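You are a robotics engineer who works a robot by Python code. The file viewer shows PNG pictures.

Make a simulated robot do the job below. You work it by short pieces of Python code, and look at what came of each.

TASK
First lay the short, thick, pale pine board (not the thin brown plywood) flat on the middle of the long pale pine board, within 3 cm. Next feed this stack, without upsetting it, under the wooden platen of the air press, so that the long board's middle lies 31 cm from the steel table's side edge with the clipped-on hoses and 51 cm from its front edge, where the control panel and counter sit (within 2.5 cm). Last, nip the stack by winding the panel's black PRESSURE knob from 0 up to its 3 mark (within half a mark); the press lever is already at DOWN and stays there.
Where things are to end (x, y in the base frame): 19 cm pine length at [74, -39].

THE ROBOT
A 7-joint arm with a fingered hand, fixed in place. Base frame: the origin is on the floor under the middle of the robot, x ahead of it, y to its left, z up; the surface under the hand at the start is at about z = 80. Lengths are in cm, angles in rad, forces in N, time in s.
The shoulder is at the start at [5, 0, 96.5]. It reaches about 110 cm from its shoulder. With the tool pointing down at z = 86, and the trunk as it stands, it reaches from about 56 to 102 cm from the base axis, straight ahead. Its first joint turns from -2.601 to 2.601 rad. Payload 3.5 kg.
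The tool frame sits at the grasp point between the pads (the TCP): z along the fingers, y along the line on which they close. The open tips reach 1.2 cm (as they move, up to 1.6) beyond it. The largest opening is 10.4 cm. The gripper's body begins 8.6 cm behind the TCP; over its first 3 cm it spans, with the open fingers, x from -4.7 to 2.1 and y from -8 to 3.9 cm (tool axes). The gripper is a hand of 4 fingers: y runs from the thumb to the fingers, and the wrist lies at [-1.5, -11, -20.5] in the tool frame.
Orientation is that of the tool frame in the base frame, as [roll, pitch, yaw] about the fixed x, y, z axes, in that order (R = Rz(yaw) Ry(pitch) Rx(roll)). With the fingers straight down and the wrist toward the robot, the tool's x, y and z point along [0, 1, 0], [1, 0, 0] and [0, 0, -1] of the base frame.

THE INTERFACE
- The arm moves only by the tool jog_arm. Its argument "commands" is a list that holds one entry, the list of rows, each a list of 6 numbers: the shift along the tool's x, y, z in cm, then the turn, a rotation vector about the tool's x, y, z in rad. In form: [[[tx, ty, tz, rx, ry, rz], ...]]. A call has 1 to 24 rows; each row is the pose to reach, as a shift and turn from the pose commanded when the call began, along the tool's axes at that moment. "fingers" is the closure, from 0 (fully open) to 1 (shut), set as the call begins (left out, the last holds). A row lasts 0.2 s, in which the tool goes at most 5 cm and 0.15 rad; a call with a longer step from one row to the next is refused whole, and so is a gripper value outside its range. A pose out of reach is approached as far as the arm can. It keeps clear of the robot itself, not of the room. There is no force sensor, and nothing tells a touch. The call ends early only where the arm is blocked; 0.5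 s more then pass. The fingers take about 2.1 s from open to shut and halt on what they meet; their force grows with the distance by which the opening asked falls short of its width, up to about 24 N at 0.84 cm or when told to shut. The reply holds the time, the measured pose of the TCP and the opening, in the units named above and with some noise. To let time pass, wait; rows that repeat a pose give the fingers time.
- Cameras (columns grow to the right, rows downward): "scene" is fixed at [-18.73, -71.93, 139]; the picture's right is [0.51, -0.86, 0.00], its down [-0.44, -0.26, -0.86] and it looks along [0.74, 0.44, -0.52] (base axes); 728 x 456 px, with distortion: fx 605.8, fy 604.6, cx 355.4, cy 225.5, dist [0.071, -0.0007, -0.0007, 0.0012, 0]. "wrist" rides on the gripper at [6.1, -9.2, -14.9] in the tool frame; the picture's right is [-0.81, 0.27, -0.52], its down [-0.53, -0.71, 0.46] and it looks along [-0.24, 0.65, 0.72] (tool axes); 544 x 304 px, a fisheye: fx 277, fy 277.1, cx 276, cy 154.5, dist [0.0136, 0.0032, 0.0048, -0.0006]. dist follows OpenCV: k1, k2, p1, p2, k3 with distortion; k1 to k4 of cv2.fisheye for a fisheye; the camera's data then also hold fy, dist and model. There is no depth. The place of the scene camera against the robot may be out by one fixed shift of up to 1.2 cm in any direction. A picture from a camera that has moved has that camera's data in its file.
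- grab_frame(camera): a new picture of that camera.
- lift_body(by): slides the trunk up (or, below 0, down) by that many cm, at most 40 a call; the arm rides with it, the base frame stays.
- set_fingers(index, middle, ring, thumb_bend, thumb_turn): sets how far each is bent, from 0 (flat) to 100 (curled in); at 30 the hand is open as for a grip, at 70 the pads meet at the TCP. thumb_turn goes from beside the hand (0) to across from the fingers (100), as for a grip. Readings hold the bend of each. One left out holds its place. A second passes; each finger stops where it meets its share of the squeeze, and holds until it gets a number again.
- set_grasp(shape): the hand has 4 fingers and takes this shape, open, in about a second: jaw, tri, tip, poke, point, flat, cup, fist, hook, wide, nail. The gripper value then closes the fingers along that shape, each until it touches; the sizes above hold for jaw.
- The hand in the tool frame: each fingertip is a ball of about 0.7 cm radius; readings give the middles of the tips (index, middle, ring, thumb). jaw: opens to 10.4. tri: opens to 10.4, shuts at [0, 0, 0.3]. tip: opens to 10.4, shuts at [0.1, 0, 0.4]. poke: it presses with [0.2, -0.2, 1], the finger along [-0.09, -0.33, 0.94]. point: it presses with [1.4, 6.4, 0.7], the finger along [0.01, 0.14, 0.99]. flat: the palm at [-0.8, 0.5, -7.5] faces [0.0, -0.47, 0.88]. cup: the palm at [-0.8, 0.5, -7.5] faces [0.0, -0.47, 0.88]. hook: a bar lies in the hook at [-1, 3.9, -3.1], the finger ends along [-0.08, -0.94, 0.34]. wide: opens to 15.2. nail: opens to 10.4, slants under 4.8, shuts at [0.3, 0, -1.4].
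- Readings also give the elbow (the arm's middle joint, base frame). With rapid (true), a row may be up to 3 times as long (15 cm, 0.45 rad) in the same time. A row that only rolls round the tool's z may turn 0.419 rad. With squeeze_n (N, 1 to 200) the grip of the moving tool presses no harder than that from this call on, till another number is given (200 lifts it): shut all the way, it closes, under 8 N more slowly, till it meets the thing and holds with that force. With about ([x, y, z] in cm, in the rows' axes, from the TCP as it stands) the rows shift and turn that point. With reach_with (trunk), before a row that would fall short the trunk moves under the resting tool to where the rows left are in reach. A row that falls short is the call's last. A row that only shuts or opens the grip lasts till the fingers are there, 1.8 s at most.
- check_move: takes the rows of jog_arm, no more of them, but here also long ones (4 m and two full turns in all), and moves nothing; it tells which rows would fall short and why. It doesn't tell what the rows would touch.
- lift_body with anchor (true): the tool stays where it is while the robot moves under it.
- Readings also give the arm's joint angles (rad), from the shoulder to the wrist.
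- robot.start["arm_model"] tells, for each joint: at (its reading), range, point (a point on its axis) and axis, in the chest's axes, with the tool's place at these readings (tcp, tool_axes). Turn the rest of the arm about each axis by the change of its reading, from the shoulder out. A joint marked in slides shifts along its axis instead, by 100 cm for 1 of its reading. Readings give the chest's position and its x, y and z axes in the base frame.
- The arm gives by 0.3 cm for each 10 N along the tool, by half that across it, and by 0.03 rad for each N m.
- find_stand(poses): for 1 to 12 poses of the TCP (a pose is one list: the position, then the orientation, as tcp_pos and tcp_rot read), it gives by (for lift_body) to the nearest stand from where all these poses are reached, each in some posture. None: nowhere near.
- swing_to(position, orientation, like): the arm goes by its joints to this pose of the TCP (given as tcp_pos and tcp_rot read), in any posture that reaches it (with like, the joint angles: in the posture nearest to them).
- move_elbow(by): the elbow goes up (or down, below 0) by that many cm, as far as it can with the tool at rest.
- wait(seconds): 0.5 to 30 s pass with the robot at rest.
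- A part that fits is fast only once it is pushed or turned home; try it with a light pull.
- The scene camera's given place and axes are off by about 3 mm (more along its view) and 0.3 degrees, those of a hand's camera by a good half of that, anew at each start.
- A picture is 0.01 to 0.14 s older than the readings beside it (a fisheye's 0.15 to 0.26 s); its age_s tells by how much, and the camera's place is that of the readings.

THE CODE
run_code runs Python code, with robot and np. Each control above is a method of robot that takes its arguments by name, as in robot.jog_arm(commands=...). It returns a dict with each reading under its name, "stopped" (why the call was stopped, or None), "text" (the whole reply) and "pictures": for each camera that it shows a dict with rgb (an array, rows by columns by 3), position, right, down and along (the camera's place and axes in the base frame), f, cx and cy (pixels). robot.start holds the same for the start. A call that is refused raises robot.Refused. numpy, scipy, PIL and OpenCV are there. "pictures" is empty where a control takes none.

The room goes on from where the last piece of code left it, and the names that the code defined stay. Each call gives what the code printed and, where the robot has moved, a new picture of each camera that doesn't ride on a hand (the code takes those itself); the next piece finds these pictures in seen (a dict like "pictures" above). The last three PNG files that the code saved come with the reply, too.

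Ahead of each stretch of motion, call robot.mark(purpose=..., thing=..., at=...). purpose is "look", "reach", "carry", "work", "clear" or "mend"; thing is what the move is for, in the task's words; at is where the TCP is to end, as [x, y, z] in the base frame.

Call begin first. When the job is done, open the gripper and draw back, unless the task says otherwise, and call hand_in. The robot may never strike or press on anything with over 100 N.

Request:
begin()

```text
The code runs in /workdir/runs/start0.
time: 0.0
tcp_pos: [58.5, -15.55, 111.46]
tcp_rot: [3.14, 0.001, 1.571]
finger_gap: 10.39
shape: jaw
bend: [30.0, 30.0, 30.0, 30.0, 97.0]
fingertips: [[0.59, 5.83, 0.28], [-1.08, 5.88, 0.44], [-2.73, 5.92, 0.01], [0.04, -5.88, 0.16]]
joint angles: [0.384, 2.231, 0.086, 0.094, 0.227, -1.62, -0.3]
elbow: [40.09, -14.31, 126.2]
trunk travel left (down, up): [-45.0, 26.0]
chest position: [0.05, -0.08, 96.4]
chest axes: [[1.0, 0.0, 0.0005], [0.0, 1.0, -0.0001], [-0.0005, 0.0001, 1.0]]
at 0 s; pictures: scene
```

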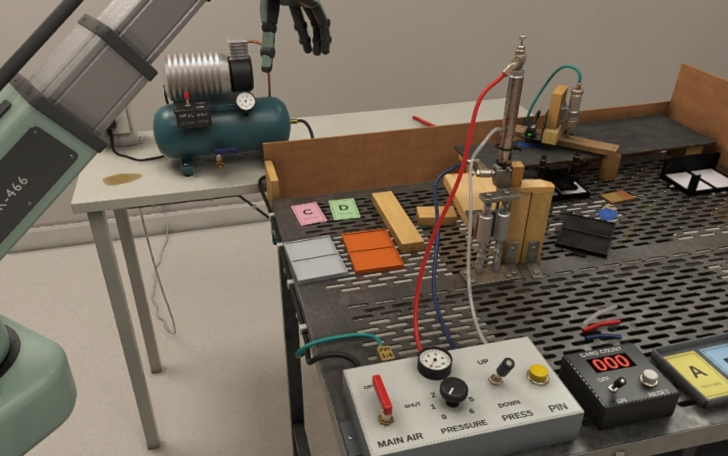

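```python
import numpy as np, cv2, json
from PIL import Image
print(robot.start.keys())
print(robot.start['arm_model'])
s=robot.grab_frame(camera='scene')
w=robot.grab_frame(camera='wrist')
print(s.keys())
S=s['pictures']['scene']; W=w['pictures']['wrist']
print({k:v for k,v in S.items() if k!='rgb'})
print({k:v for k,v in W.items() if k!='rgb'})
Image.fromarray(S['rgb']).resize((1456,912),Image.LANCZOS).save('s.png')
Image.fromarray(W['rgb']).resize((1088,608),Image.LANCZOS).save('w.png')
Image.fromarray(S['rgb'][130:310,340:620]).resize((1400,900),Image.LANCZOS).save('s2.png')
```

```text
dict_keys(['stopped', 'text', 'time', 'tcp_pos', 'tcp_rot', 'finger_gap', 'shape', 'bend', 'fingertips', 'joint angles', 'elbow', 'trunk travel left (down, up)', 'chest position', 'chest axes', 'pictures', 'arm_model'])
{'at': [0.3838, 2.23088, 0.08482, 0.09495, 0.22742, -1.61967, -0.30055], 'range': [[-2.56563, 2.56563], [0.66323, 2.40855], [0.0, 0.24435], [0.0, 0.24435], [-2.86234, 2.86234], [-2.00713, 2.00713], [-3.00197, 3.00197]], 'point': [[5.04, -0.01, -12.94], [5.05, -0.01, 0.06], [31.78, -10.81, 22.42], [40.2, -14.21, 29.46], [40.2, -14.21, 29.46], [47.53, -17.17, 35.59], [51.44, -17.17, 30.4]], 'axis': [[-0.0005, 0.0001, -1.0], [-0.3744, -0.9273, 0.0], [0.7328, -0.2958, 0.6128], [0.7328, -0.2958, 0.6128], [0.7328, -0.2958, 0.6128], [-0.2367, -0.9551, -0.1781], [0.6015, -0.0001, -0.7989]], 'slides': [False, False, True, True, False, False, False], 'tcp': [58.57, -15.67, 15.06], 'tool_axes': [[0.0001, 1.0, 0.0], [1.0, -0.0001, -0.0004], [-0.0004, 0.0, -1.0]]}
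dict_keys(['stopped', 'text', 'taken', 'pictures'])
{'position': array([-18.73, -71.93, 139.  ]), 'right': array([ 0.508 , -0.8614,  0.    ]), 'down': array([-0.4446, -0.2622, -0.8565]), 'along': array([ 0.7378,  0.4351, -0.5161]), 'f': 605.8, 'cx': 355.4, 'cy': 225.5, 'fy': 604.6, 'dist': array([ 0.071 , -0.0007, -0.0007,  0.0012,  0.    ]), 'model': 'radial', 'age_s': 0.026}
{'position': array([ 49.26,  -9.56, 126.4 ]), 'right': array([ 0.2735, -0.811 ,  0.5173]), 'down': array([-0.7132, -0.5318, -0.4566]), 'along': array([ 0.6454, -0.244 , -0.7238]), 'f': 277.0, 'cx': 276.0, 'cy': 154.5, 'fy': 277.1, 'dist': array([ 0.0136,  0.0032,  0.0048, -0.0006]), 'model': 'fisheye', 'age_s': 0.22}
at 0 s; pictures: s.png, w.png, s2.png
```

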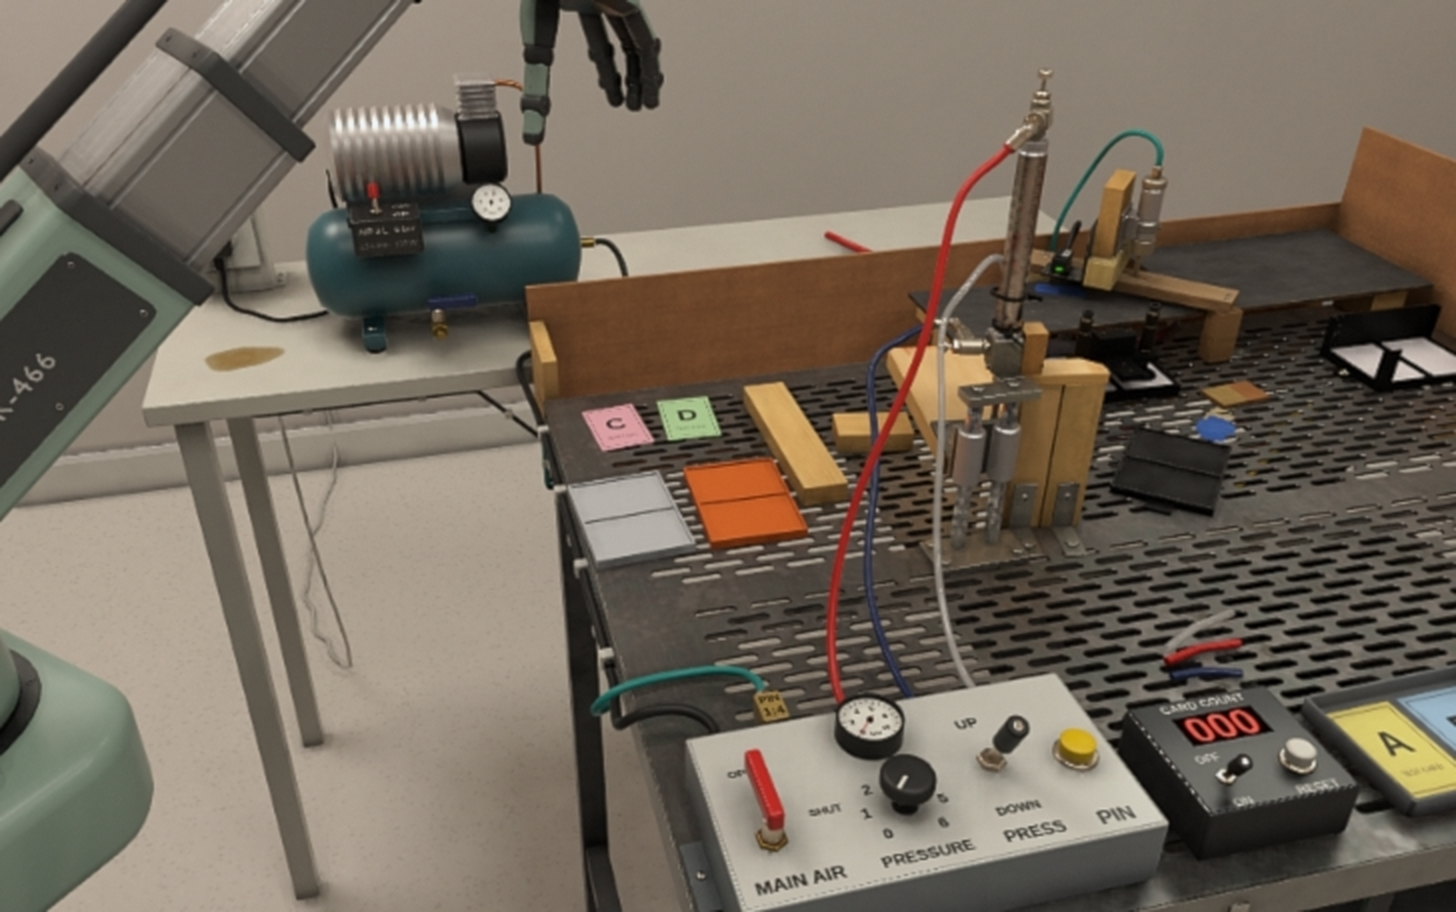

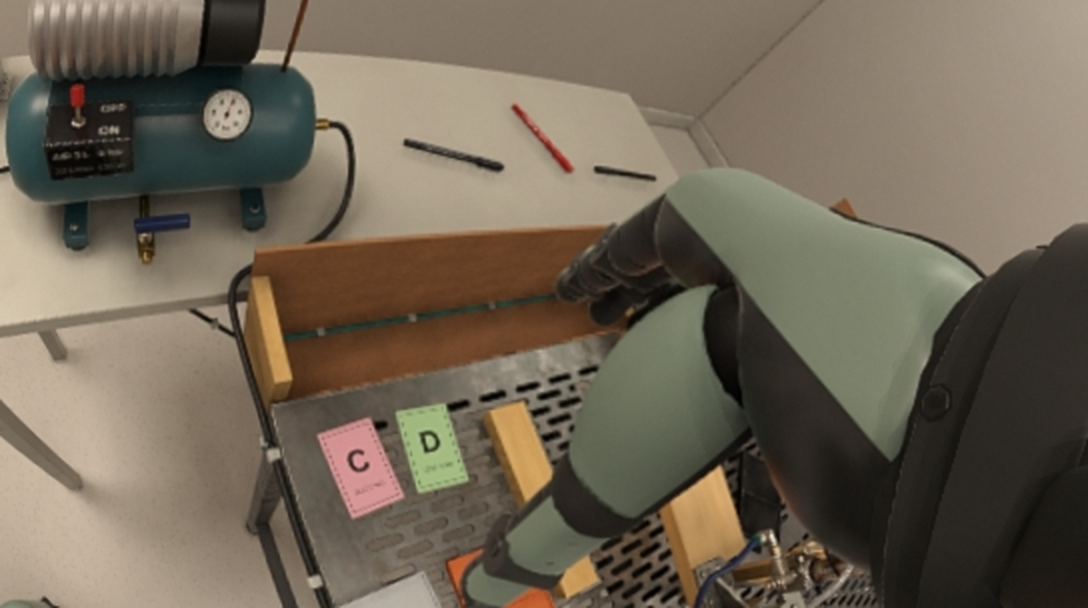

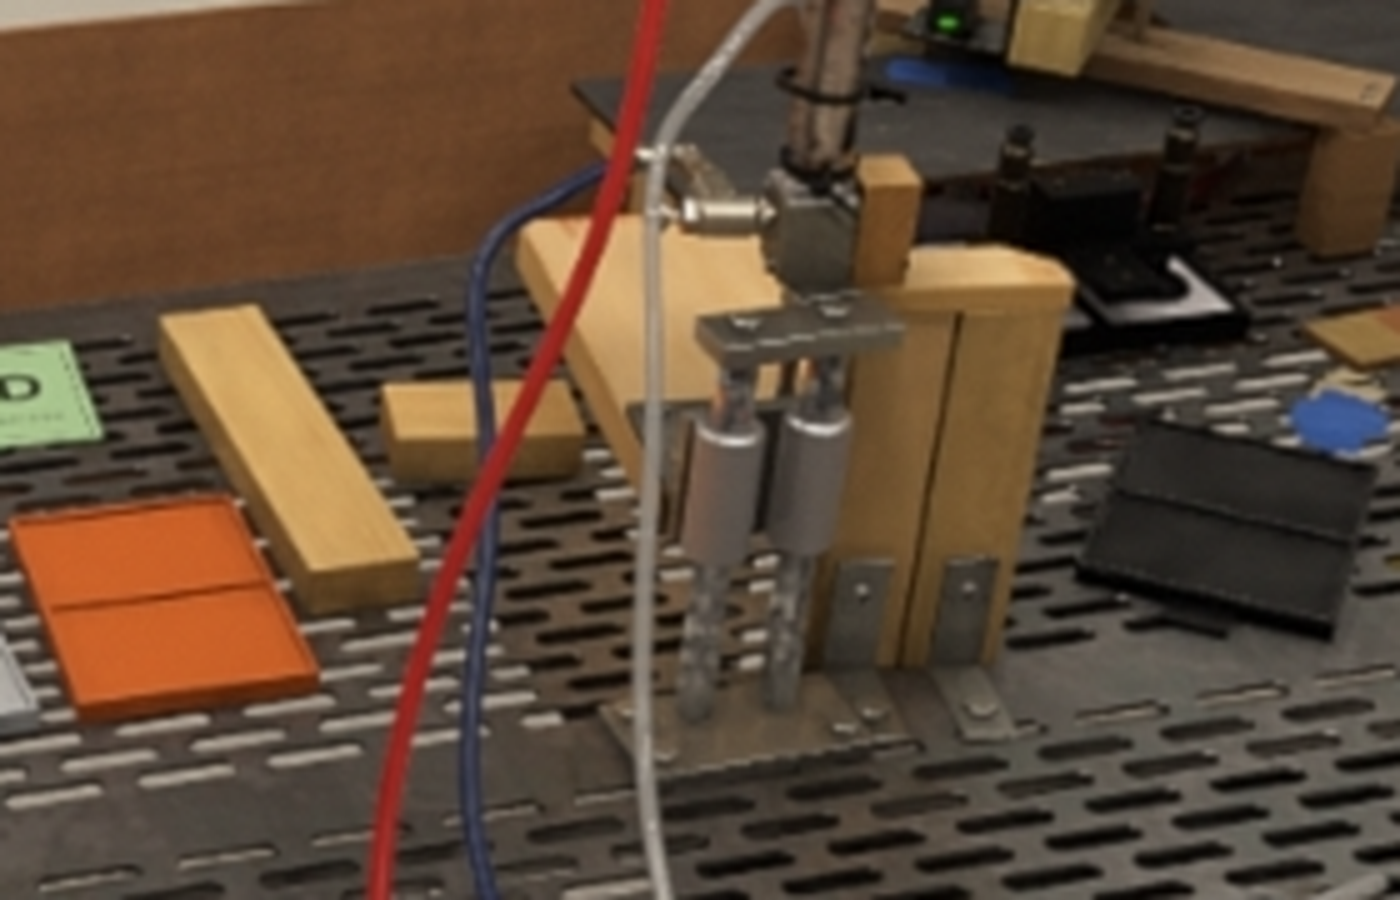

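```python
from scipy.spatial.transform import Rotation as Rot
def Kmat(C): return np.array([[C['f'],0,C['cx']],[0,C.get('fy',C['f']),C['cy']],[0,0,1.]])
def Rc(C): return np.array([C['right'],C['down'],C['along']]).T
def ray(C,u,v):
    p=np.array([[[u,v]]],float)
    if C['model']=='fisheye': n=cv2.fisheye.undistortPoints(p,Kmat(C),np.array(C['dist'],float))
    else: n=cv2.undistortPoints(p,Kmat(C),np.array(C['dist'],float))
    d=Rc(C)@np.array([n[0,0,0],n[0,0,1],1.]); return np.array(C['position'],float),d/np.linalg.norm(d)
def onz(C,u,v,z):
    o,d=ray(C,u,v); return o+d*(z-o[2])/d[2]
def proj(C,P):
    P=np.atleast_2d(np.array(P,float)); q=(P-C['position'])@Rc(C)
    if C['model']=='fisheye':
        r=np.hypot(q[:,0],q[:,1]); th=np.arctan2(r,q[:,2]); k=C['dist']
        td=th*(1+k[0]*th**2+k[1]*th**4+k[2]*th**6+k[3]*th**8)
        return np.c_[C['f']*td*q[:,0]/r+C['cx'],C['fy']*td*q[:,1]/r+C['cy']]
    return cv2.projectPoints(q.reshape(-1,1,3),np.zeros(3),np.zeros(3),Kmat(C),np.array(C['dist'],float))[0].reshape(-1,2)
def tri(*obs):
    A=np.zeros((3,3));b=np.zeros(3);rs=[]
    for C,u,v in obs:
        o,d=ray(C,u,v);M=np.eye(3)-np.outer(d,d);A+=M;b+=M@o;rs.append((o,M))
    p=np.linalg.solve(A,b); return p,[round(float(np.linalg.norm(M@(p-o))),2) for o,M in rs]
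def crop(C,x0,y0,x1,y1,k,name,pts=None,grid=10,gamma=1.0):
    im=C['rgb'][y0:y1,x0:x1]
    if gamma!=1: im=(255*(im/255.)**gamma).astype(np.uint8)
    im=cv2.resize(np.ascontiguousarray(im),None,fx=k,fy=k,interpolation=cv2.INTER_CUBIC)
    f=lambda u,v:(int(round((u-x0+.5)*k-.5)),int(round((v-y0+.5)*k-.5)))
    if grid:
        for u in range((x0//grid+1)*grid,x1,grid):
            a=f(u,y0)[0]; cv2.line(im,(a,0),(a,8),(255,255,0),1); cv2.putText(im,str(u),(a-12,20),0,.4,(255,255,0),1)
        for v in range((y0//grid+1)*grid,y1,grid):
            a=f(x0,v)[1]; cv2.line(im,(0,a),(8,a),(255,255,0),1); cv2.putText(im,str(v),(10,a+4),0,.4,(255,255,0),1)
    if pts is not None:
        for u,v in pts: cv2.circle(im,f(u,v),3,(0,255,255),1)
    Image.fromarray(im).save(name)
np.set_printoptions(precision=2,suppress=True)
S0,W0=S,W
crop(S,260,170,480,290,6,'a.png')
crop(W,120,170,400,304,5,'b.png')
crop(S,330,320,600,456,5,'c.png')
```

```text
at 0 s; pictures: a.png, b.png, c.png
```

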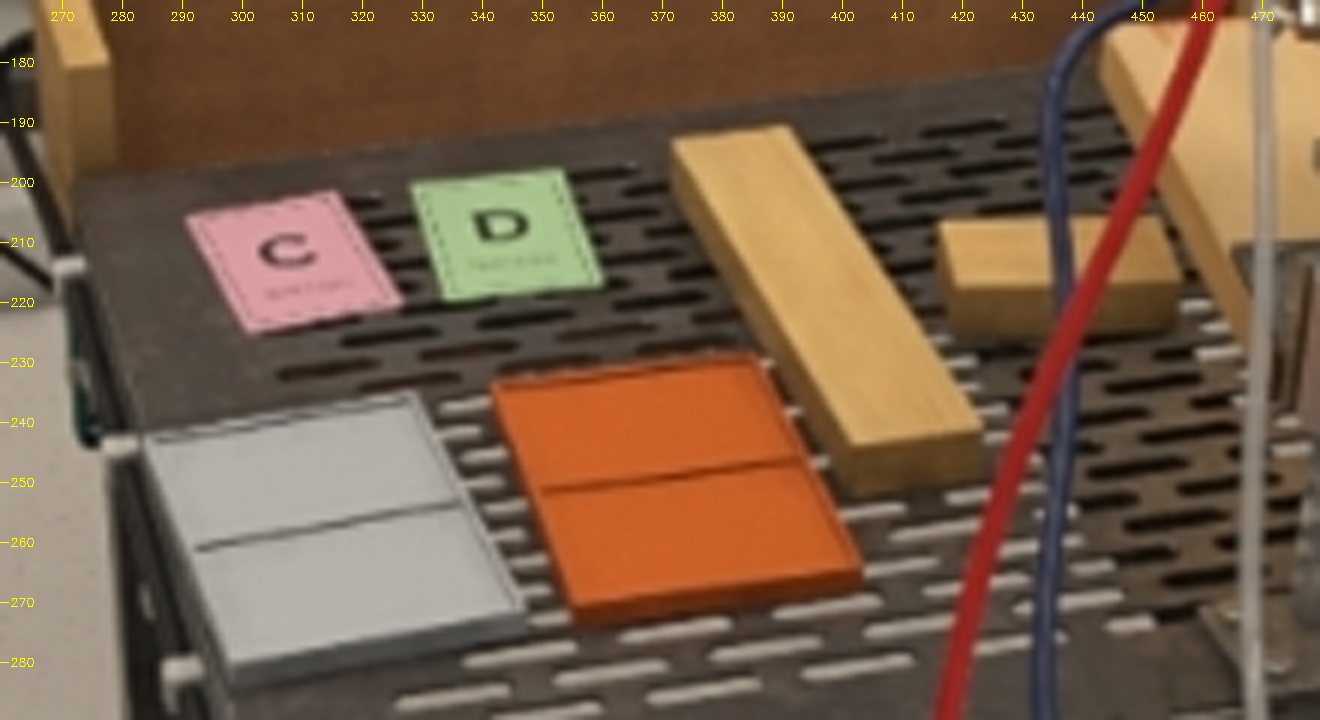

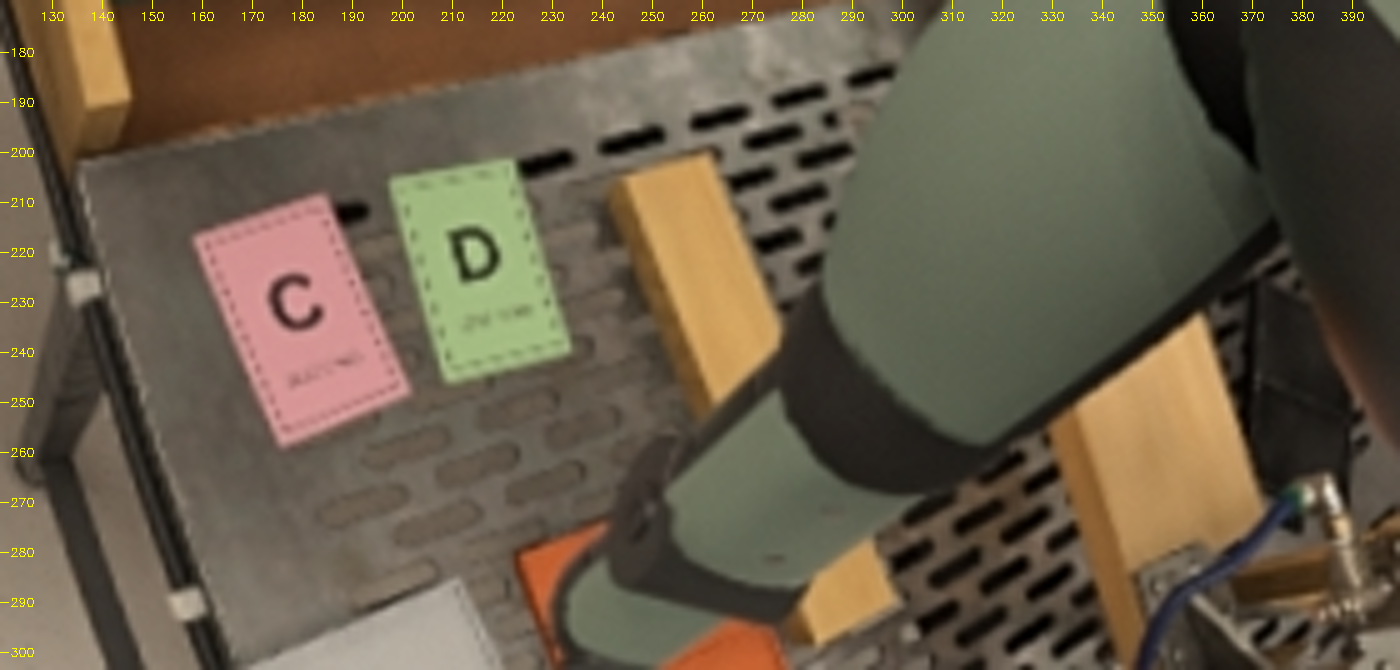

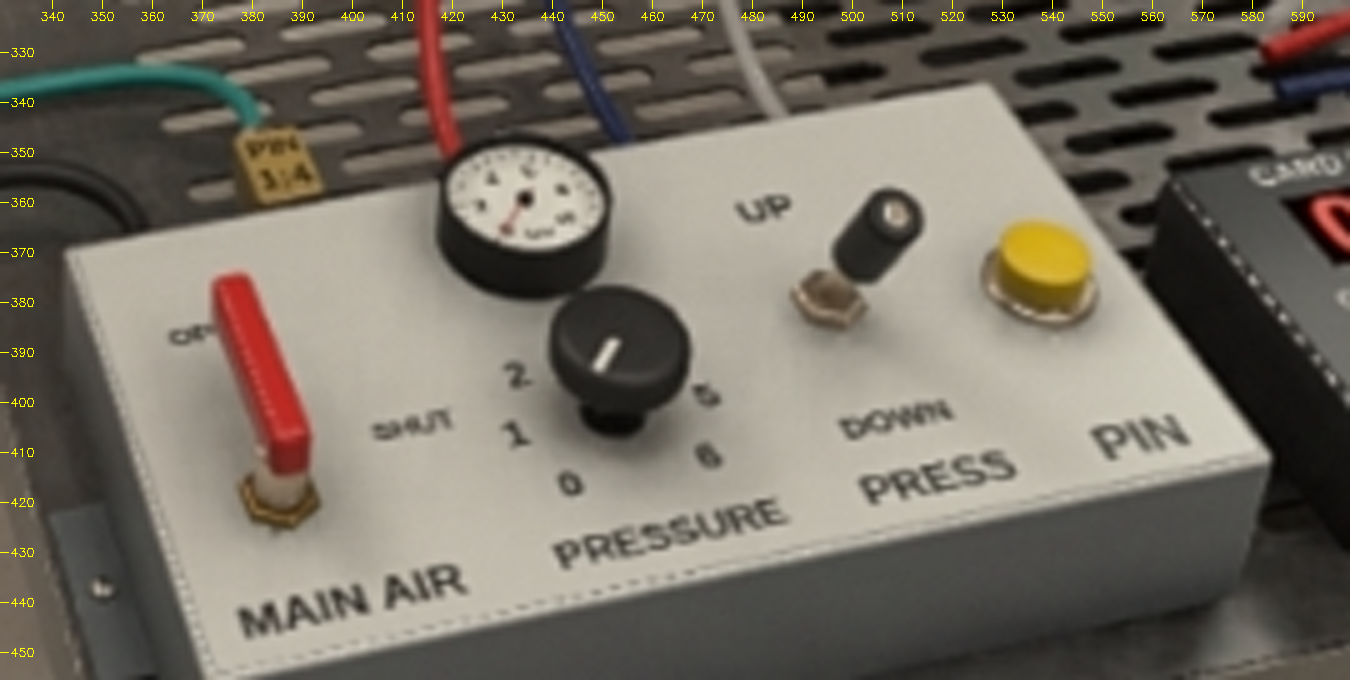

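```python
pairs={'C1':((290.5,205.5),(158,217)),'C2':((315.3,201.3),(184.8,208)),'C3':((327,220.3),(202,248.3)),'C4':((301,225.5),(176,259.3)),
'D1':((327.8,200.2),(197,205)),'D2':((353.3,197.6),(222.3,201)),'D3':((360.5,217.3),(234,239.6)),'D4':((333.7,219.8),(209,246.2)),
'L1':((371.5,193),(244,205)),'L2':((391,190.3),(261.5,199.8)),'L3':((423,241),(299.5,290)),'L4':((401,244),(283,298.5)),'O1':((341.5,233.3),(222.3,280.5)),'T':((271.5,199),(135.5,202))}
for k,(a,b) in pairs.items(): print(k,*tri((S,*a),(W,*b)), onz(S,*a,80),onz(W,*b,80))
```

```text
C1 [63.33 -9.33 81.9 ] [0.34, 0.34] [65.71 -7.1  80.  ] [64.2  -9.57 80.  ]
C2 [ 67.15 -12.53  81.95] [0.34, 0.34] [ 69.67 -10.39  80.  ] [ 68.21 -12.9   80.  ]
C3 [ 62.46 -18.21  81.69] [0.29, 0.29] [ 64.52 -16.52  80.  ] [ 63.19 -18.75  80.  ]
C4 [ 58.67 -15.06  81.56] [0.36, 0.36] [ 60.4  -13.35  80.  ] [ 59.27 -15.51  80.  ]
D1 [ 68.92 -14.21  81.81] [0.27, 0.27] [ 71.35 -12.31  80.  ] [ 69.95 -14.59  80.  ]
D2 [ 72.17 -18.02  81.89] [0.18, 0.18] [ 74.93 -16.2   80.  ] [ 73.32 -18.51  80.  ]
D3 [ 66.74 -22.87  81.57] [0.23, 0.23] [ 68.76 -21.48  80.  ] [ 67.54 -23.51  80.  ]
D4 [ 63.37 -19.14  81.64] [0.32, 0.32] [ 65.33 -17.53  80.  ] [ 64.15 -19.73  80.  ]
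L1 [ 72.88 -21.66  83.56] [0.12, 0.12] [ 78.56 -18.42  80.  ] [ 74.96 -22.76  80.  ]
L2 [ 75.73 -24.44  83.6 ] [0.11, 0.11] [ 81.67 -21.34  80.  ] [ 78.07 -25.78  80.  ]
L3 [ 62.75 -37.55  83.27] [0.26, 0.26] [ 67.13 -35.48  80.  ] [ 63.99 -39.93  80.  ]
L4 [ 60.07 -34.71  83.19] [0.25, 0.25] [ 64.22 -32.51  80.  ] [ 61.07 -36.81  80.  ]
O1 [ 58.96 -23.43  82.3 ] [0.17, 0.17] [ 61.9 -21.4  80. ] [ 59.6  -24.29  80.  ]
T [63.37 -4.87 82.08] [0.43, 0.43] [65.95 -2.19 80.  ] [64.36 -4.96 80.  ]
at 0 s; pictures: none, as the robot has not moved
```

```python
def topview(C,z,x0,x1,y0,y1,k,name,gamma=1.0):
    xs=np.arange(x1,x0,-1/k); ys=np.arange(y1,y0,-1/k)
    X,Y=np.meshgrid(xs,ys,indexing='ij'); P=np.c_[X.ravel(),Y.ravel(),np.full(X.size,z)]
    uv=proj(C,P).astype(np.float32).reshape(X.shape+(2,))
    im=cv2.remap(C['rgb'],uv[...,0],uv[...,1],cv2.INTER_CUBIC)
    im=(255*(im/255.)**gamma).astype(np.uint8)
    for x in range(int(np.ceil(x0/5))*5,int(x1),5):
        r=int((x1-x)*k); cv2.putText(im,str(x),(0,r+4),0,.4,(255,255,0),1)
        for y in range(int(np.ceil(y0/5))*5,int(y1),5):
            c=int((y1-y)*k); cv2.drawMarker(im,(c,r),(0,255,255),cv2.MARKER_CROSS,5,1)
    for y in range(int(np.ceil(y0/5))*5,int(y1),5):
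        cv2.putText(im,str(y),(int((y1-y)*k)-10,12),0,.4,(255,255,0),1)
    Image.fromarray(im).save(name)
topview(S,81.6,15,100,-85,5,12,'a.png',.8)
crop(S,405,150,565,290,8,'b.png',gamma=.8)
crop(S,255,180,400,456,4,'c.png',gamma=.7)
```

```text
at 0 s; pictures: a.png, b.png, c.png
```

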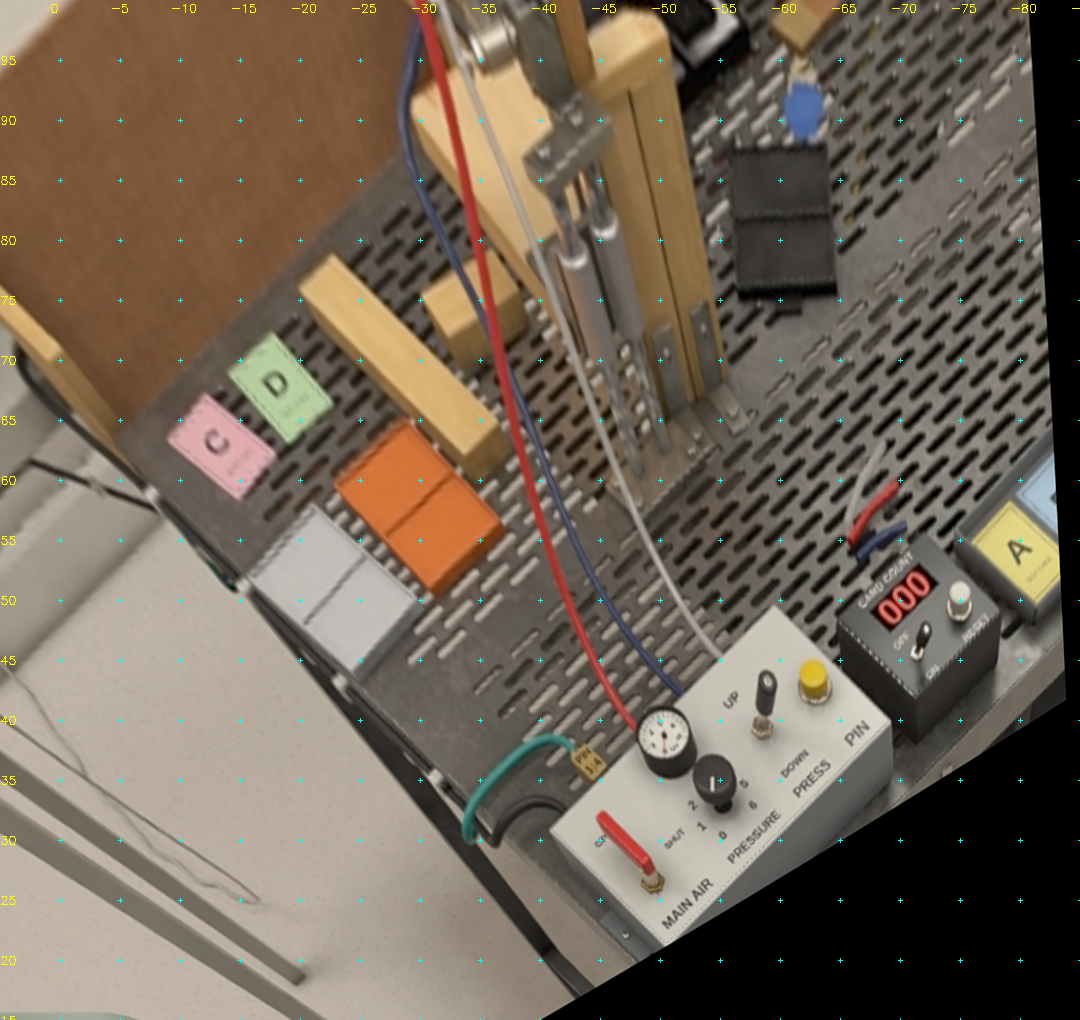

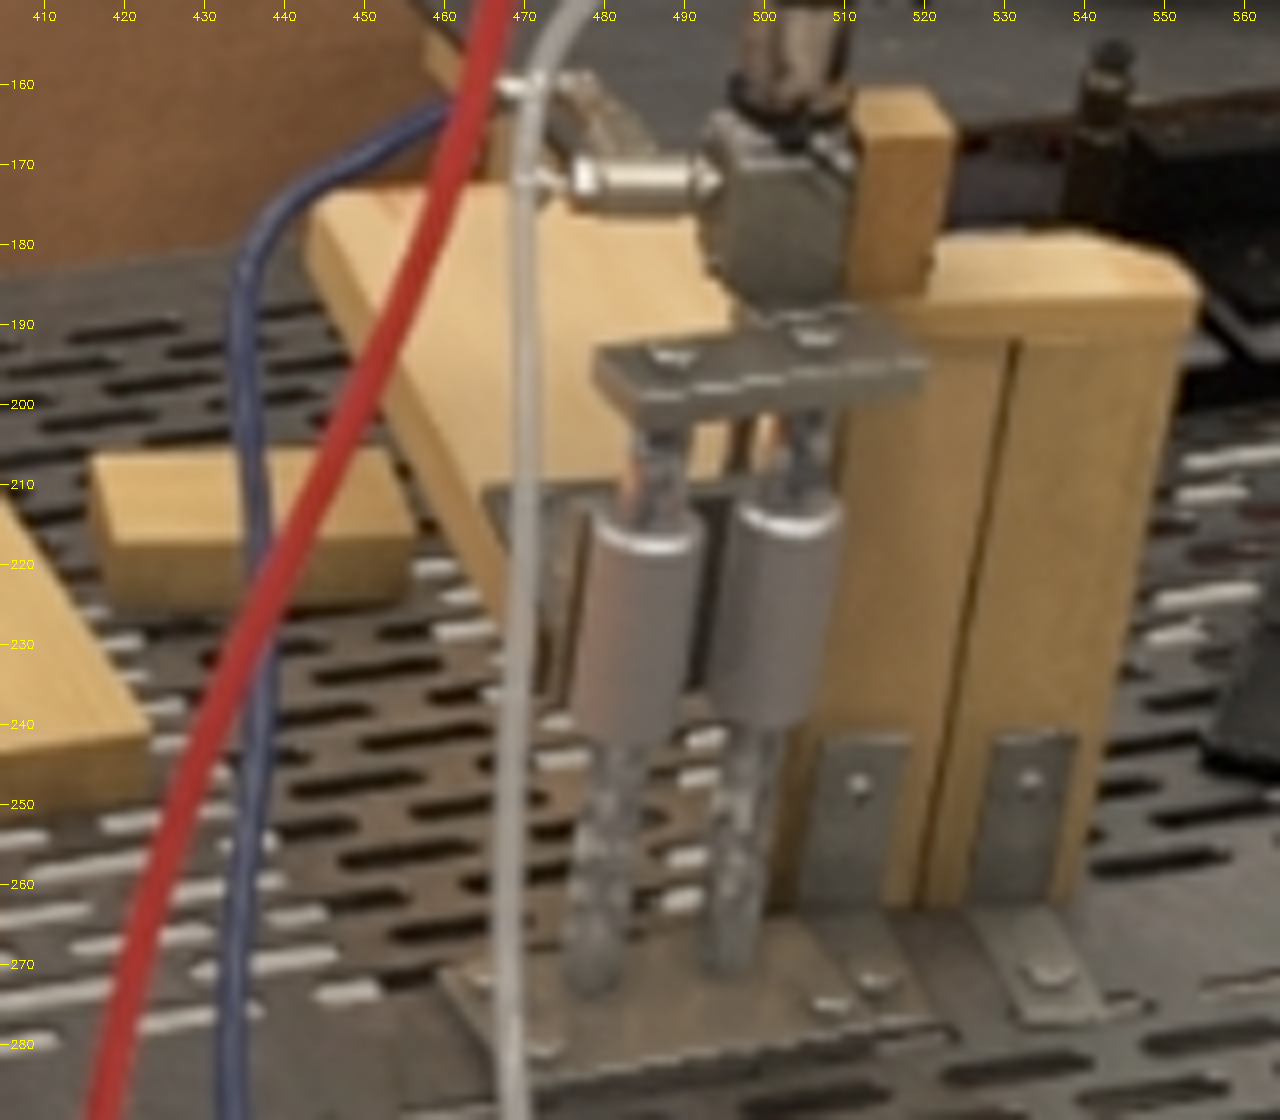

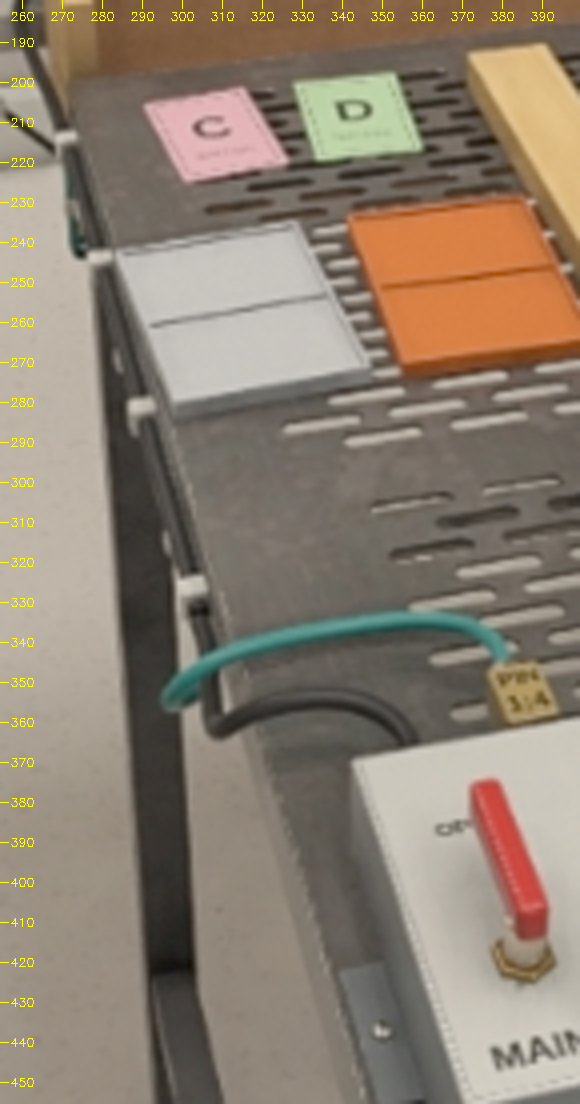

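```python
ZT=81.6
e1=onz(S,272.5,203,ZT); e2=onz(S,345,452,ZT); e3=onz(S,319,375,ZT)
print(e1,e2,e3, np.degrees(np.arctan2(*(e1-e2)[[1,0]])))
bv=(e1-e2); bv/=np.linalg.norm(bv); av=np.array([bv[1],-bv[0],0])
O=np.array([74,-39,0.])
def ab(P): P=np.array(P)-O; return np.array([P@av,P@bv,P[2]])
print('edge',ab(e1))
def plane(C,p,q):
    o,d1=ray(C,*p);_,d2=ray(C,*q);n=np.cross(d1,d2);return o,n/np.linalg.norm(n)
def hit(C,u,v,pl):
    o,d=ray(C,u,v);return o+d*((pl[0]-o)@pl[1])/(d@pl[1])
pl=plane(W,(334,250),(347,285))
for p in [(443.5,173.5),(465,209)]:
    P=hit(S,*p,pl);print('platen top left',P,ab(P))
pl=plane(W,(329,254),(343,300))
for p in [(442.5,182),(466,227)]:
    P=hit(S,*p,pl);print('platen bot left',P,ab(P))
for z in (83.4,83.8):
  for p in [(415.7,206),(452,205.5),(456.3,216),(418.5,217.3)]:
    P=onz(S,*p,z);print('short',P,ab(P))
for p in [(418.5,226),(455,224.5)]:
    P=onz(S,*p,ZT);print('short bot',P,ab(P))
for p in [(371.5,193),(391,190.3),(423,241),(401,244)]:
    P=onz(S,*p,83.4);print('long',P,ab(P))
for p in [(401,252.5),(422.5,249.5)]:
    P=onz(S,*p,ZT);print('long bot',P,ab(P))
for p in [(478.5,272),(495,270),(503,263),(539,262.5),(459,271),(522,277)]:
    P=onz(S,*p,ZT+.3);print('press',P,ab(P))
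print(ab(tri((S,468,160.5),(W,380,268))[0]),tri((S,468,160.5),(W,380,268)))
```

```text
[62.45 -5.25 81.6 ] [ 20.08 -47.67  81.6 ] [ 28.47 -38.6   81.6 ] 45.0402752778614
edge [-32.03  15.72  81.6 ]
platen top left [ 80.72 -32.99  87.19] [ 0.51  9.   87.19]
platen top left [ 66.31 -42.94  89.2 ] [-2.66 -8.22 89.2 ]
platen bot left [ 75.79 -34.87  88.  ] [-1.65  4.19 88.  ]
platen bot left [ 63.22 -44.49  87.78] [ -3.75 -11.5   87.78]
short [ 72.62 -31.19  83.4 ] [-6.49  4.55 83.4 ]
short [ 76.24 -36.97  83.4 ] [ 0.15  3.02 83.4 ]
short [ 72.98 -39.18  83.4 ] [-0.6  -0.85 83.4 ]
short [ 69.07 -33.46  83.4 ] [-7.4   0.43 83.4 ]
short [ 71.96 -31.49  83.8 ] [-6.75  3.88 83.8 ]
short [ 75.55 -37.22  83.8 ] [-0.16  2.36 83.8 ]
short [ 72.32 -39.42  83.8 ] [-0.9  -1.48 83.8 ]
short [ 68.44 -33.74  83.8 ] [-7.65 -0.21 83.8 ]
short bot [ 69.04 -33.58  81.6 ] [-7.34  0.33 81.6 ]
short bot [ 72.92 -39.11  81.6 ] [-0.68 -0.84 81.6 ]
long [ 72.96 -21.51  83.4 ] [-13.1   11.64  83.4 ]
long [ 75.89 -24.26  83.4 ] [-9.08 11.76 83.4 ]
long [ 62.19 -37.58  83.4 ] [-9.36 -7.34 83.4 ]
long [ 59.44 -34.79  83.4 ] [-13.28  -7.31  83.4 ]
long bot [ 59.57 -34.8   81.6 ] [-13.18  -7.22  81.6 ]
long bot [ 62.28 -37.55  81.6 ] [-9.31 -7.26 81.6 ]
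press [ 60.43 -48.31  81.9 ] [ -3.02 -16.17  81.9 ]
press [ 62.32 -50.39  81.9 ] [ -0.21 -16.31  81.9 ]
press [ 64.91 -50.84  81.9 ] [  1.94 -14.8   81.9 ]
press [ 68.05 -55.84  81.9 ] [  7.69 -16.12  81.9 ]
press [ 59.09 -45.51  81.9 ] [ -5.95 -15.14  81.9 ]
press [ 62.65 -54.7   81.9 ] [  3.06 -19.13  81.9 ]
[-2.78 -7.67 97.82] (array([ 66.61, -42.46,  97.82]), [0.01, 0.01])
at 0 s; pictures: none, as the robot has not moved
```

```python
P,r=tri((S,465,210.3),(W,347,284)); print(P,ab(P),r)
zp=P[2]
for p in [(443.7,173.7),(467,172.5),(465,209)]: print('S',ab(onz(S,*p,zp)))
for p in [(334,250),(347,285),(359.3,232),(372,272)]: print('W',ab(onz(W,*p,zp)))
def onb(C,u,v,b): return hit(C,u,v,(O+bv*b,bv))
for b in(-14,-12,-10): print(b,ab(onb(S,503,165,b)),ab(onb(S,523,35,b)),ab(onb(S,505,75,b)))
crop(W,310,215,450,304,10,'a.png',gamma=.8)
crop(S,400,20,560,360,3,'b.png',gamma=.8,grid=20)
```

```text
[ 65.33 -43.33  89.58] [-3.08 -9.19 89.58] [0.05, 0.05]
S [-1.47  4.39 89.58]
S [ 2.85  3.77 89.58]
S [-2.96 -8.84 89.58]
W [-2.63 -2.39 89.58]
W [-3.11 -9.36 89.58]
W [ 5.96 -1.85 89.58]
W [  4.64 -10.39  89.58]
-14 [ -0.1  -14.    99.59] [  0.04 -14.   118.59] [ -1.77 -14.   113.39]
-12 [  1.03 -12.    98.54] [  1.17 -12.   118.05] [ -0.69 -12.   112.71]
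-10 [  2.16 -10.    97.49] [  2.3 -10.  117.5] [  0.39 -10.   112.02]
at 0 s; pictures: a.png, b.png
```

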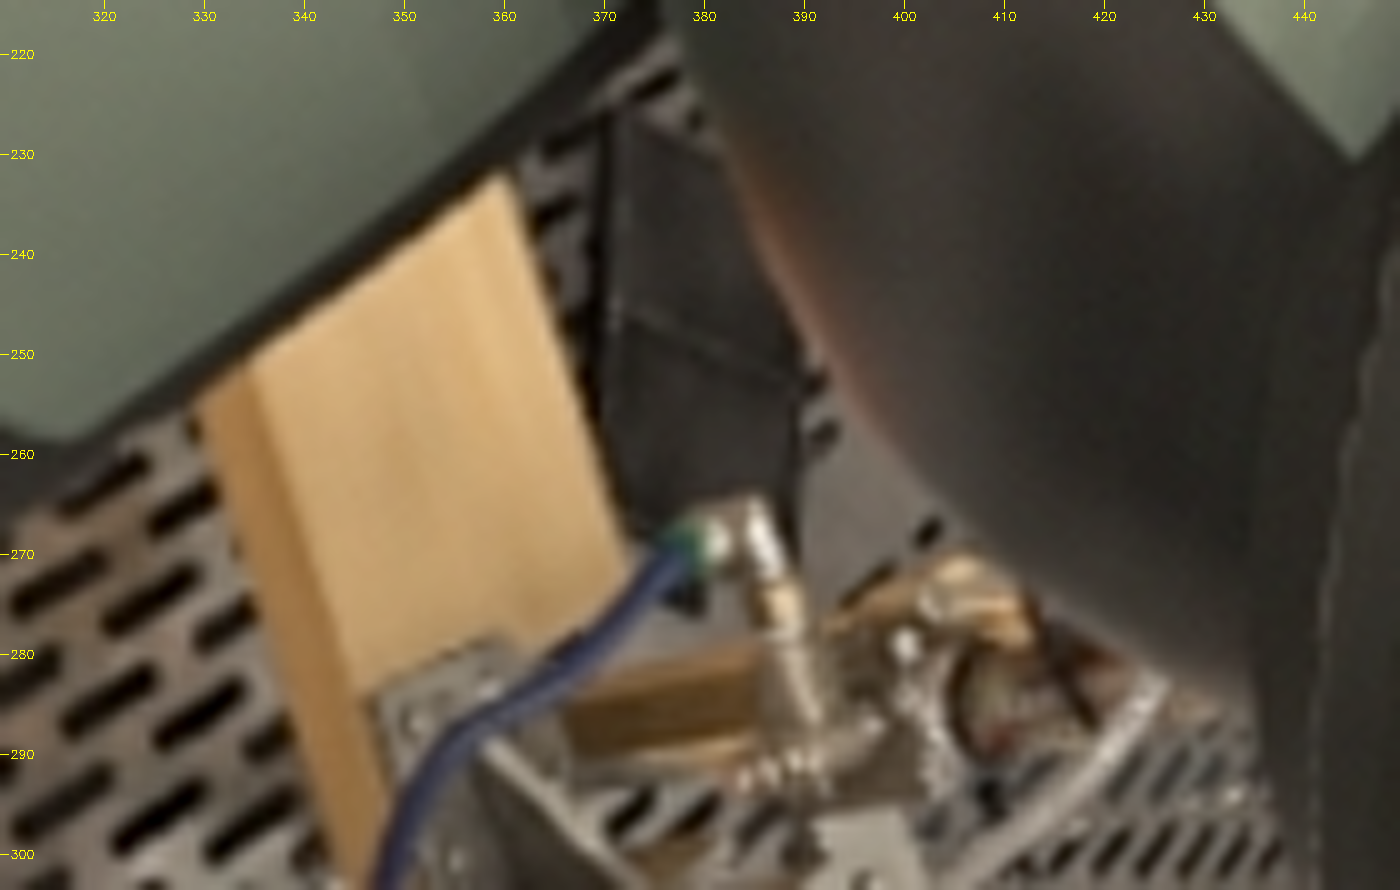

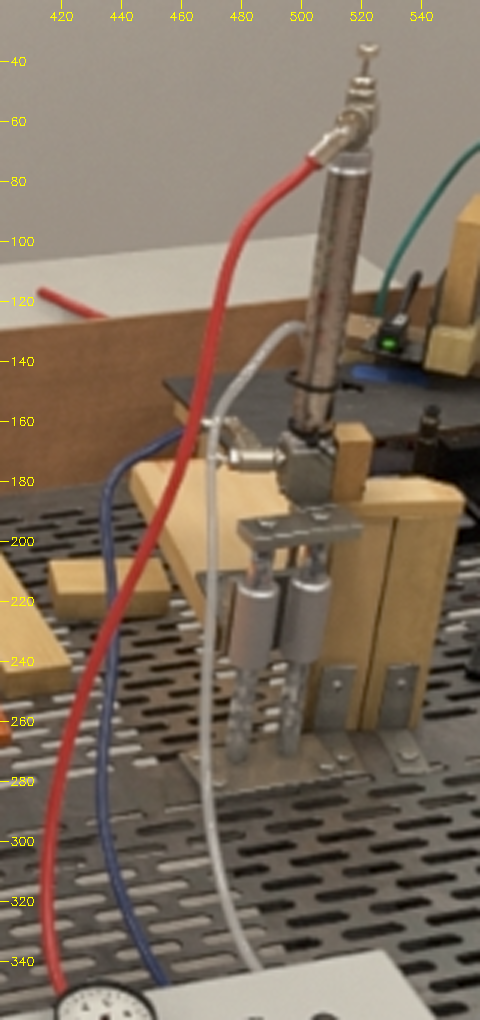

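```python
from scipy.spatial.transform import Slerp
from scipy.interpolate import CubicSpline, PchipInterpolator
av=np.array([1,-1,0])/2**.5; bv=np.array([1,1,0])/2**.5; zv=np.array([0,0,1.])
def AB(a,b,z): return O+a*av+b*bv+z*zv
def curve(pts,n=300):
    pts=np.array(pts,float);t=np.r_[0,np.cumsum(np.linalg.norm(np.diff(pts,axis=0),axis=1))]
    return PchipInterpolator(t,pts)(np.linspace(0,t[-1],n))
blueS=curve([(462,162),(450,167),(441,173),(436,181),(434.5,195),(436,220),(436.5,245),(434.5,270),(433.5,290),(437,312),(445,332),(454,348)])
redS=curve([(505,74),(490,83),(480,96),(473,120),(467,150),(458,180),(447,208),(434,235),(424,265),(417,295),(415,325),(419,350)])
def match(C,p,C2,cv):
    return min((tri((C,*p),(C2,*q)) for q in cv),key=lambda r:r[1][0])
for p in [(376,270),(366,280),(357,287),(351,294),(348,303)]:
    P,r=match(W,p,S,blueS[:120]);print(ab(P),r)
def Rtool(yaw_deg,tx=0,ty=0):
    # yaw: base direction of tool y; ty: lean of the hand toward tool +x; tx: lean of the hand toward tool -y (fingers point forward)
    c,s=np.cos(np.radians(yaw_deg)),np.sin(np.radians(yaw_deg))
    R0=np.array([[-s,c,0],[c,s,0],[0,0,-1.]]).T
    return R0@Rot.from_rotvec([0,-np.radians(ty),0]).as_matrix()@Rot.from_rotvec([-np.radians(tx),0,0]).as_matrix()
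last=robot.start
cmdP=np.array(last['tcp_pos'],float); cmdR=Rot.from_euler('xyz',last['tcp_rot']).as_matrix()
def plan(wps,v=4.0,w=0.13,P0=None,R0=None,ease=True):
    P0=cmdP if P0 is None else P0; R0=cmdR if R0 is None else R0
    Ps=np.array([P0]+[p for p,_ in wps],float); Rs=Rot.from_matrix([R0]+[r for _,r in wps])
    d=np.maximum(np.linalg.norm(np.diff(Ps,axis=0),axis=1)/v,(Rs[:-1].inv()*Rs[1:]).magnitude()/w)+1e-6
    t=np.r_[0,np.cumsum(d)]
    fp=PchipInterpolator(t,Ps) if len(t)>2 else (lambda x:Ps[0]+np.outer(x/t[-1],Ps[1]-Ps[0]))
    fr=Slerp(t,Rs)
    n=max(1,int(np.ceil(t[-1]))+(1 if ease else 0))
    while True:
        sp=np.ones(n)
        if ease and n>2: sp[0]=sp[-1]=.5
        x=np.minimum(np.cumsum(sp)/sp.sum()*t[-1],t[-1])
        P=fp(x);R=fr(x)
        Ra=Rot.concatenate([Rot.from_matrix(R0),R])
        if np.linalg.norm(np.diff(np.vstack([P0,P]),axis=0),axis=1).max()<4.9 and (Ra[:-1].inv()*Ra[1:]).magnitude().max()<max(.147,w*1.02): break
        n+=1
    return list(zip(P,R.as_matrix()))
def rows(poses): return [[float(x) for x in np.r_[cmdR.T@(p-cmdP),Rot.from_matrix(cmdR.T@r).as_rotvec()]] for p,r in poses]
def report(r):
    P=np.array(r['tcp_pos']);R=Rot.from_euler('xyz',r['tcp_rot']).as_matrix()
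    print('t',r['time'],'stop',r['stopped'],'tcp',P,'ab',ab(P),'err',P-cmdP,'rot err',np.degrees(Rot.from_matrix(R@cmdR.T).as_rotvec()),'gap',r['finger_gap'])
    print(' bend',r['bend'],'tips',r['fingertips'],'q',r['joint angles'],'chest',r['chest position'])
    print(' tips ab',[ab(P+R@np.array(t)) for t in r['fingertips']])
def run(poses,**kw):
    global cmdP,cmdR,last
    assert len(poses)<=24,len(poses)
    last=robot.jog_arm(commands=[rows(poses)],**kw)
    cmdP,cmdR=np.array(poses[-1][0]),poses[-1][1]
    report(last); return last
def check(poses): print(robot.check_move(commands=[rows(poses)])['text'])
Rg=Rtool(34,0,25); print(Rg, cmdR)
pre=plan([(AB(-12,3.5,96),Rg)])
print(len(pre))
check(pre+[(AB(-5,2,82.6),Rg),(AB(-11,2,87),Rtool(-45,0,25)),(AB(-11,2,84.4),Rtool(-45,0,25))])
```

```text
[-3.72 -7.55 97.64] [0.03, 0.03]
[-6.14 -8.02 97.11] [0.02, 0.02]
[-7.72 -8.33 96.25] [0.01, 0.01]
[-8.56 -9.01 95.3 ] [0.01, 0.01]
[ -9.15 -10.24  94.53] [0.01, 0.01]
[[-0.51  0.83  0.24]
 [ 0.75  0.56 -0.35]
 [-0.42  0.   -0.91]] [[-0.  1.  0.]
 [ 1.  0. -0.]
 [-0.  0. -1.]]
7
every row is in reach
fingertips at the last pose, as now bent (base frame): [[72.0, -33.7, 83.9], [70.9, -34.9, 84.5], [70.0, -35.9, 85.6], [63.4, -25.8, 84.3]]
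at 0 s; pictures: scene
```

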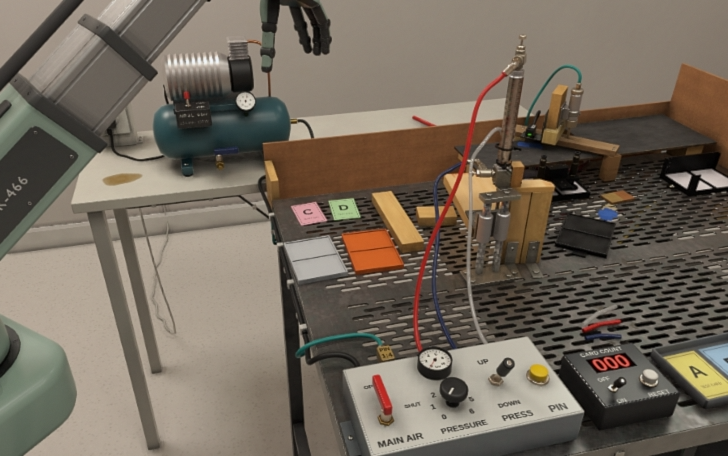

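```python
Rg=Rtool(34,0,28)
Pp=AB(-10.8,3.2,92.5)
robot.mark(purpose='reach',thing='short pine board',at=list(map(float,Pp)))
run(plan([(Pp,Rg)]),fingers=0.3)
def grab():
    return robot.grab_frame(camera='scene')['pictures']['scene'],robot.grab_frame(camera='wrist')['pictures']['wrist']
import time
time.sleep(.3)
S1,W1=grab()
crop(W1,0,0,544,304,3,'a.png',grid=20,gamma=.85)
crop(S1,200,0,580,280,4,'b.png',grid=20,gamma=.85)
```

```text
t 2.1 stop None tcp [ 68.54 -29.11  92.53] ab [-10.85   3.13  92.53] err [-0.09 -0.01  0.03] rot err [-0.02  0.2  -0.11] gap 7.21
 bend [42.0, 42.0, 42.0, 42.0, 99.0] tips [[0.62, 4.46, 0.42], [-1.09, 4.32, 0.36], [-2.73, 4.39, -0.03], [0.02, -4.41, 0.36]] q [0.518, 1.826, 0.091, 0.101, 0.419, -1.155, -1.316] chest [0.06, -0.09, 96.4]
 tips ab [array([-10.34,   7.57,  91.85]), array([-8.91,  7.15, 92.71]), array([-7.65,  6.98, 93.82]), array([-11.56,  -1.22,  92.22])]
at 2 s; pictures: scene, a.png, b.png
```

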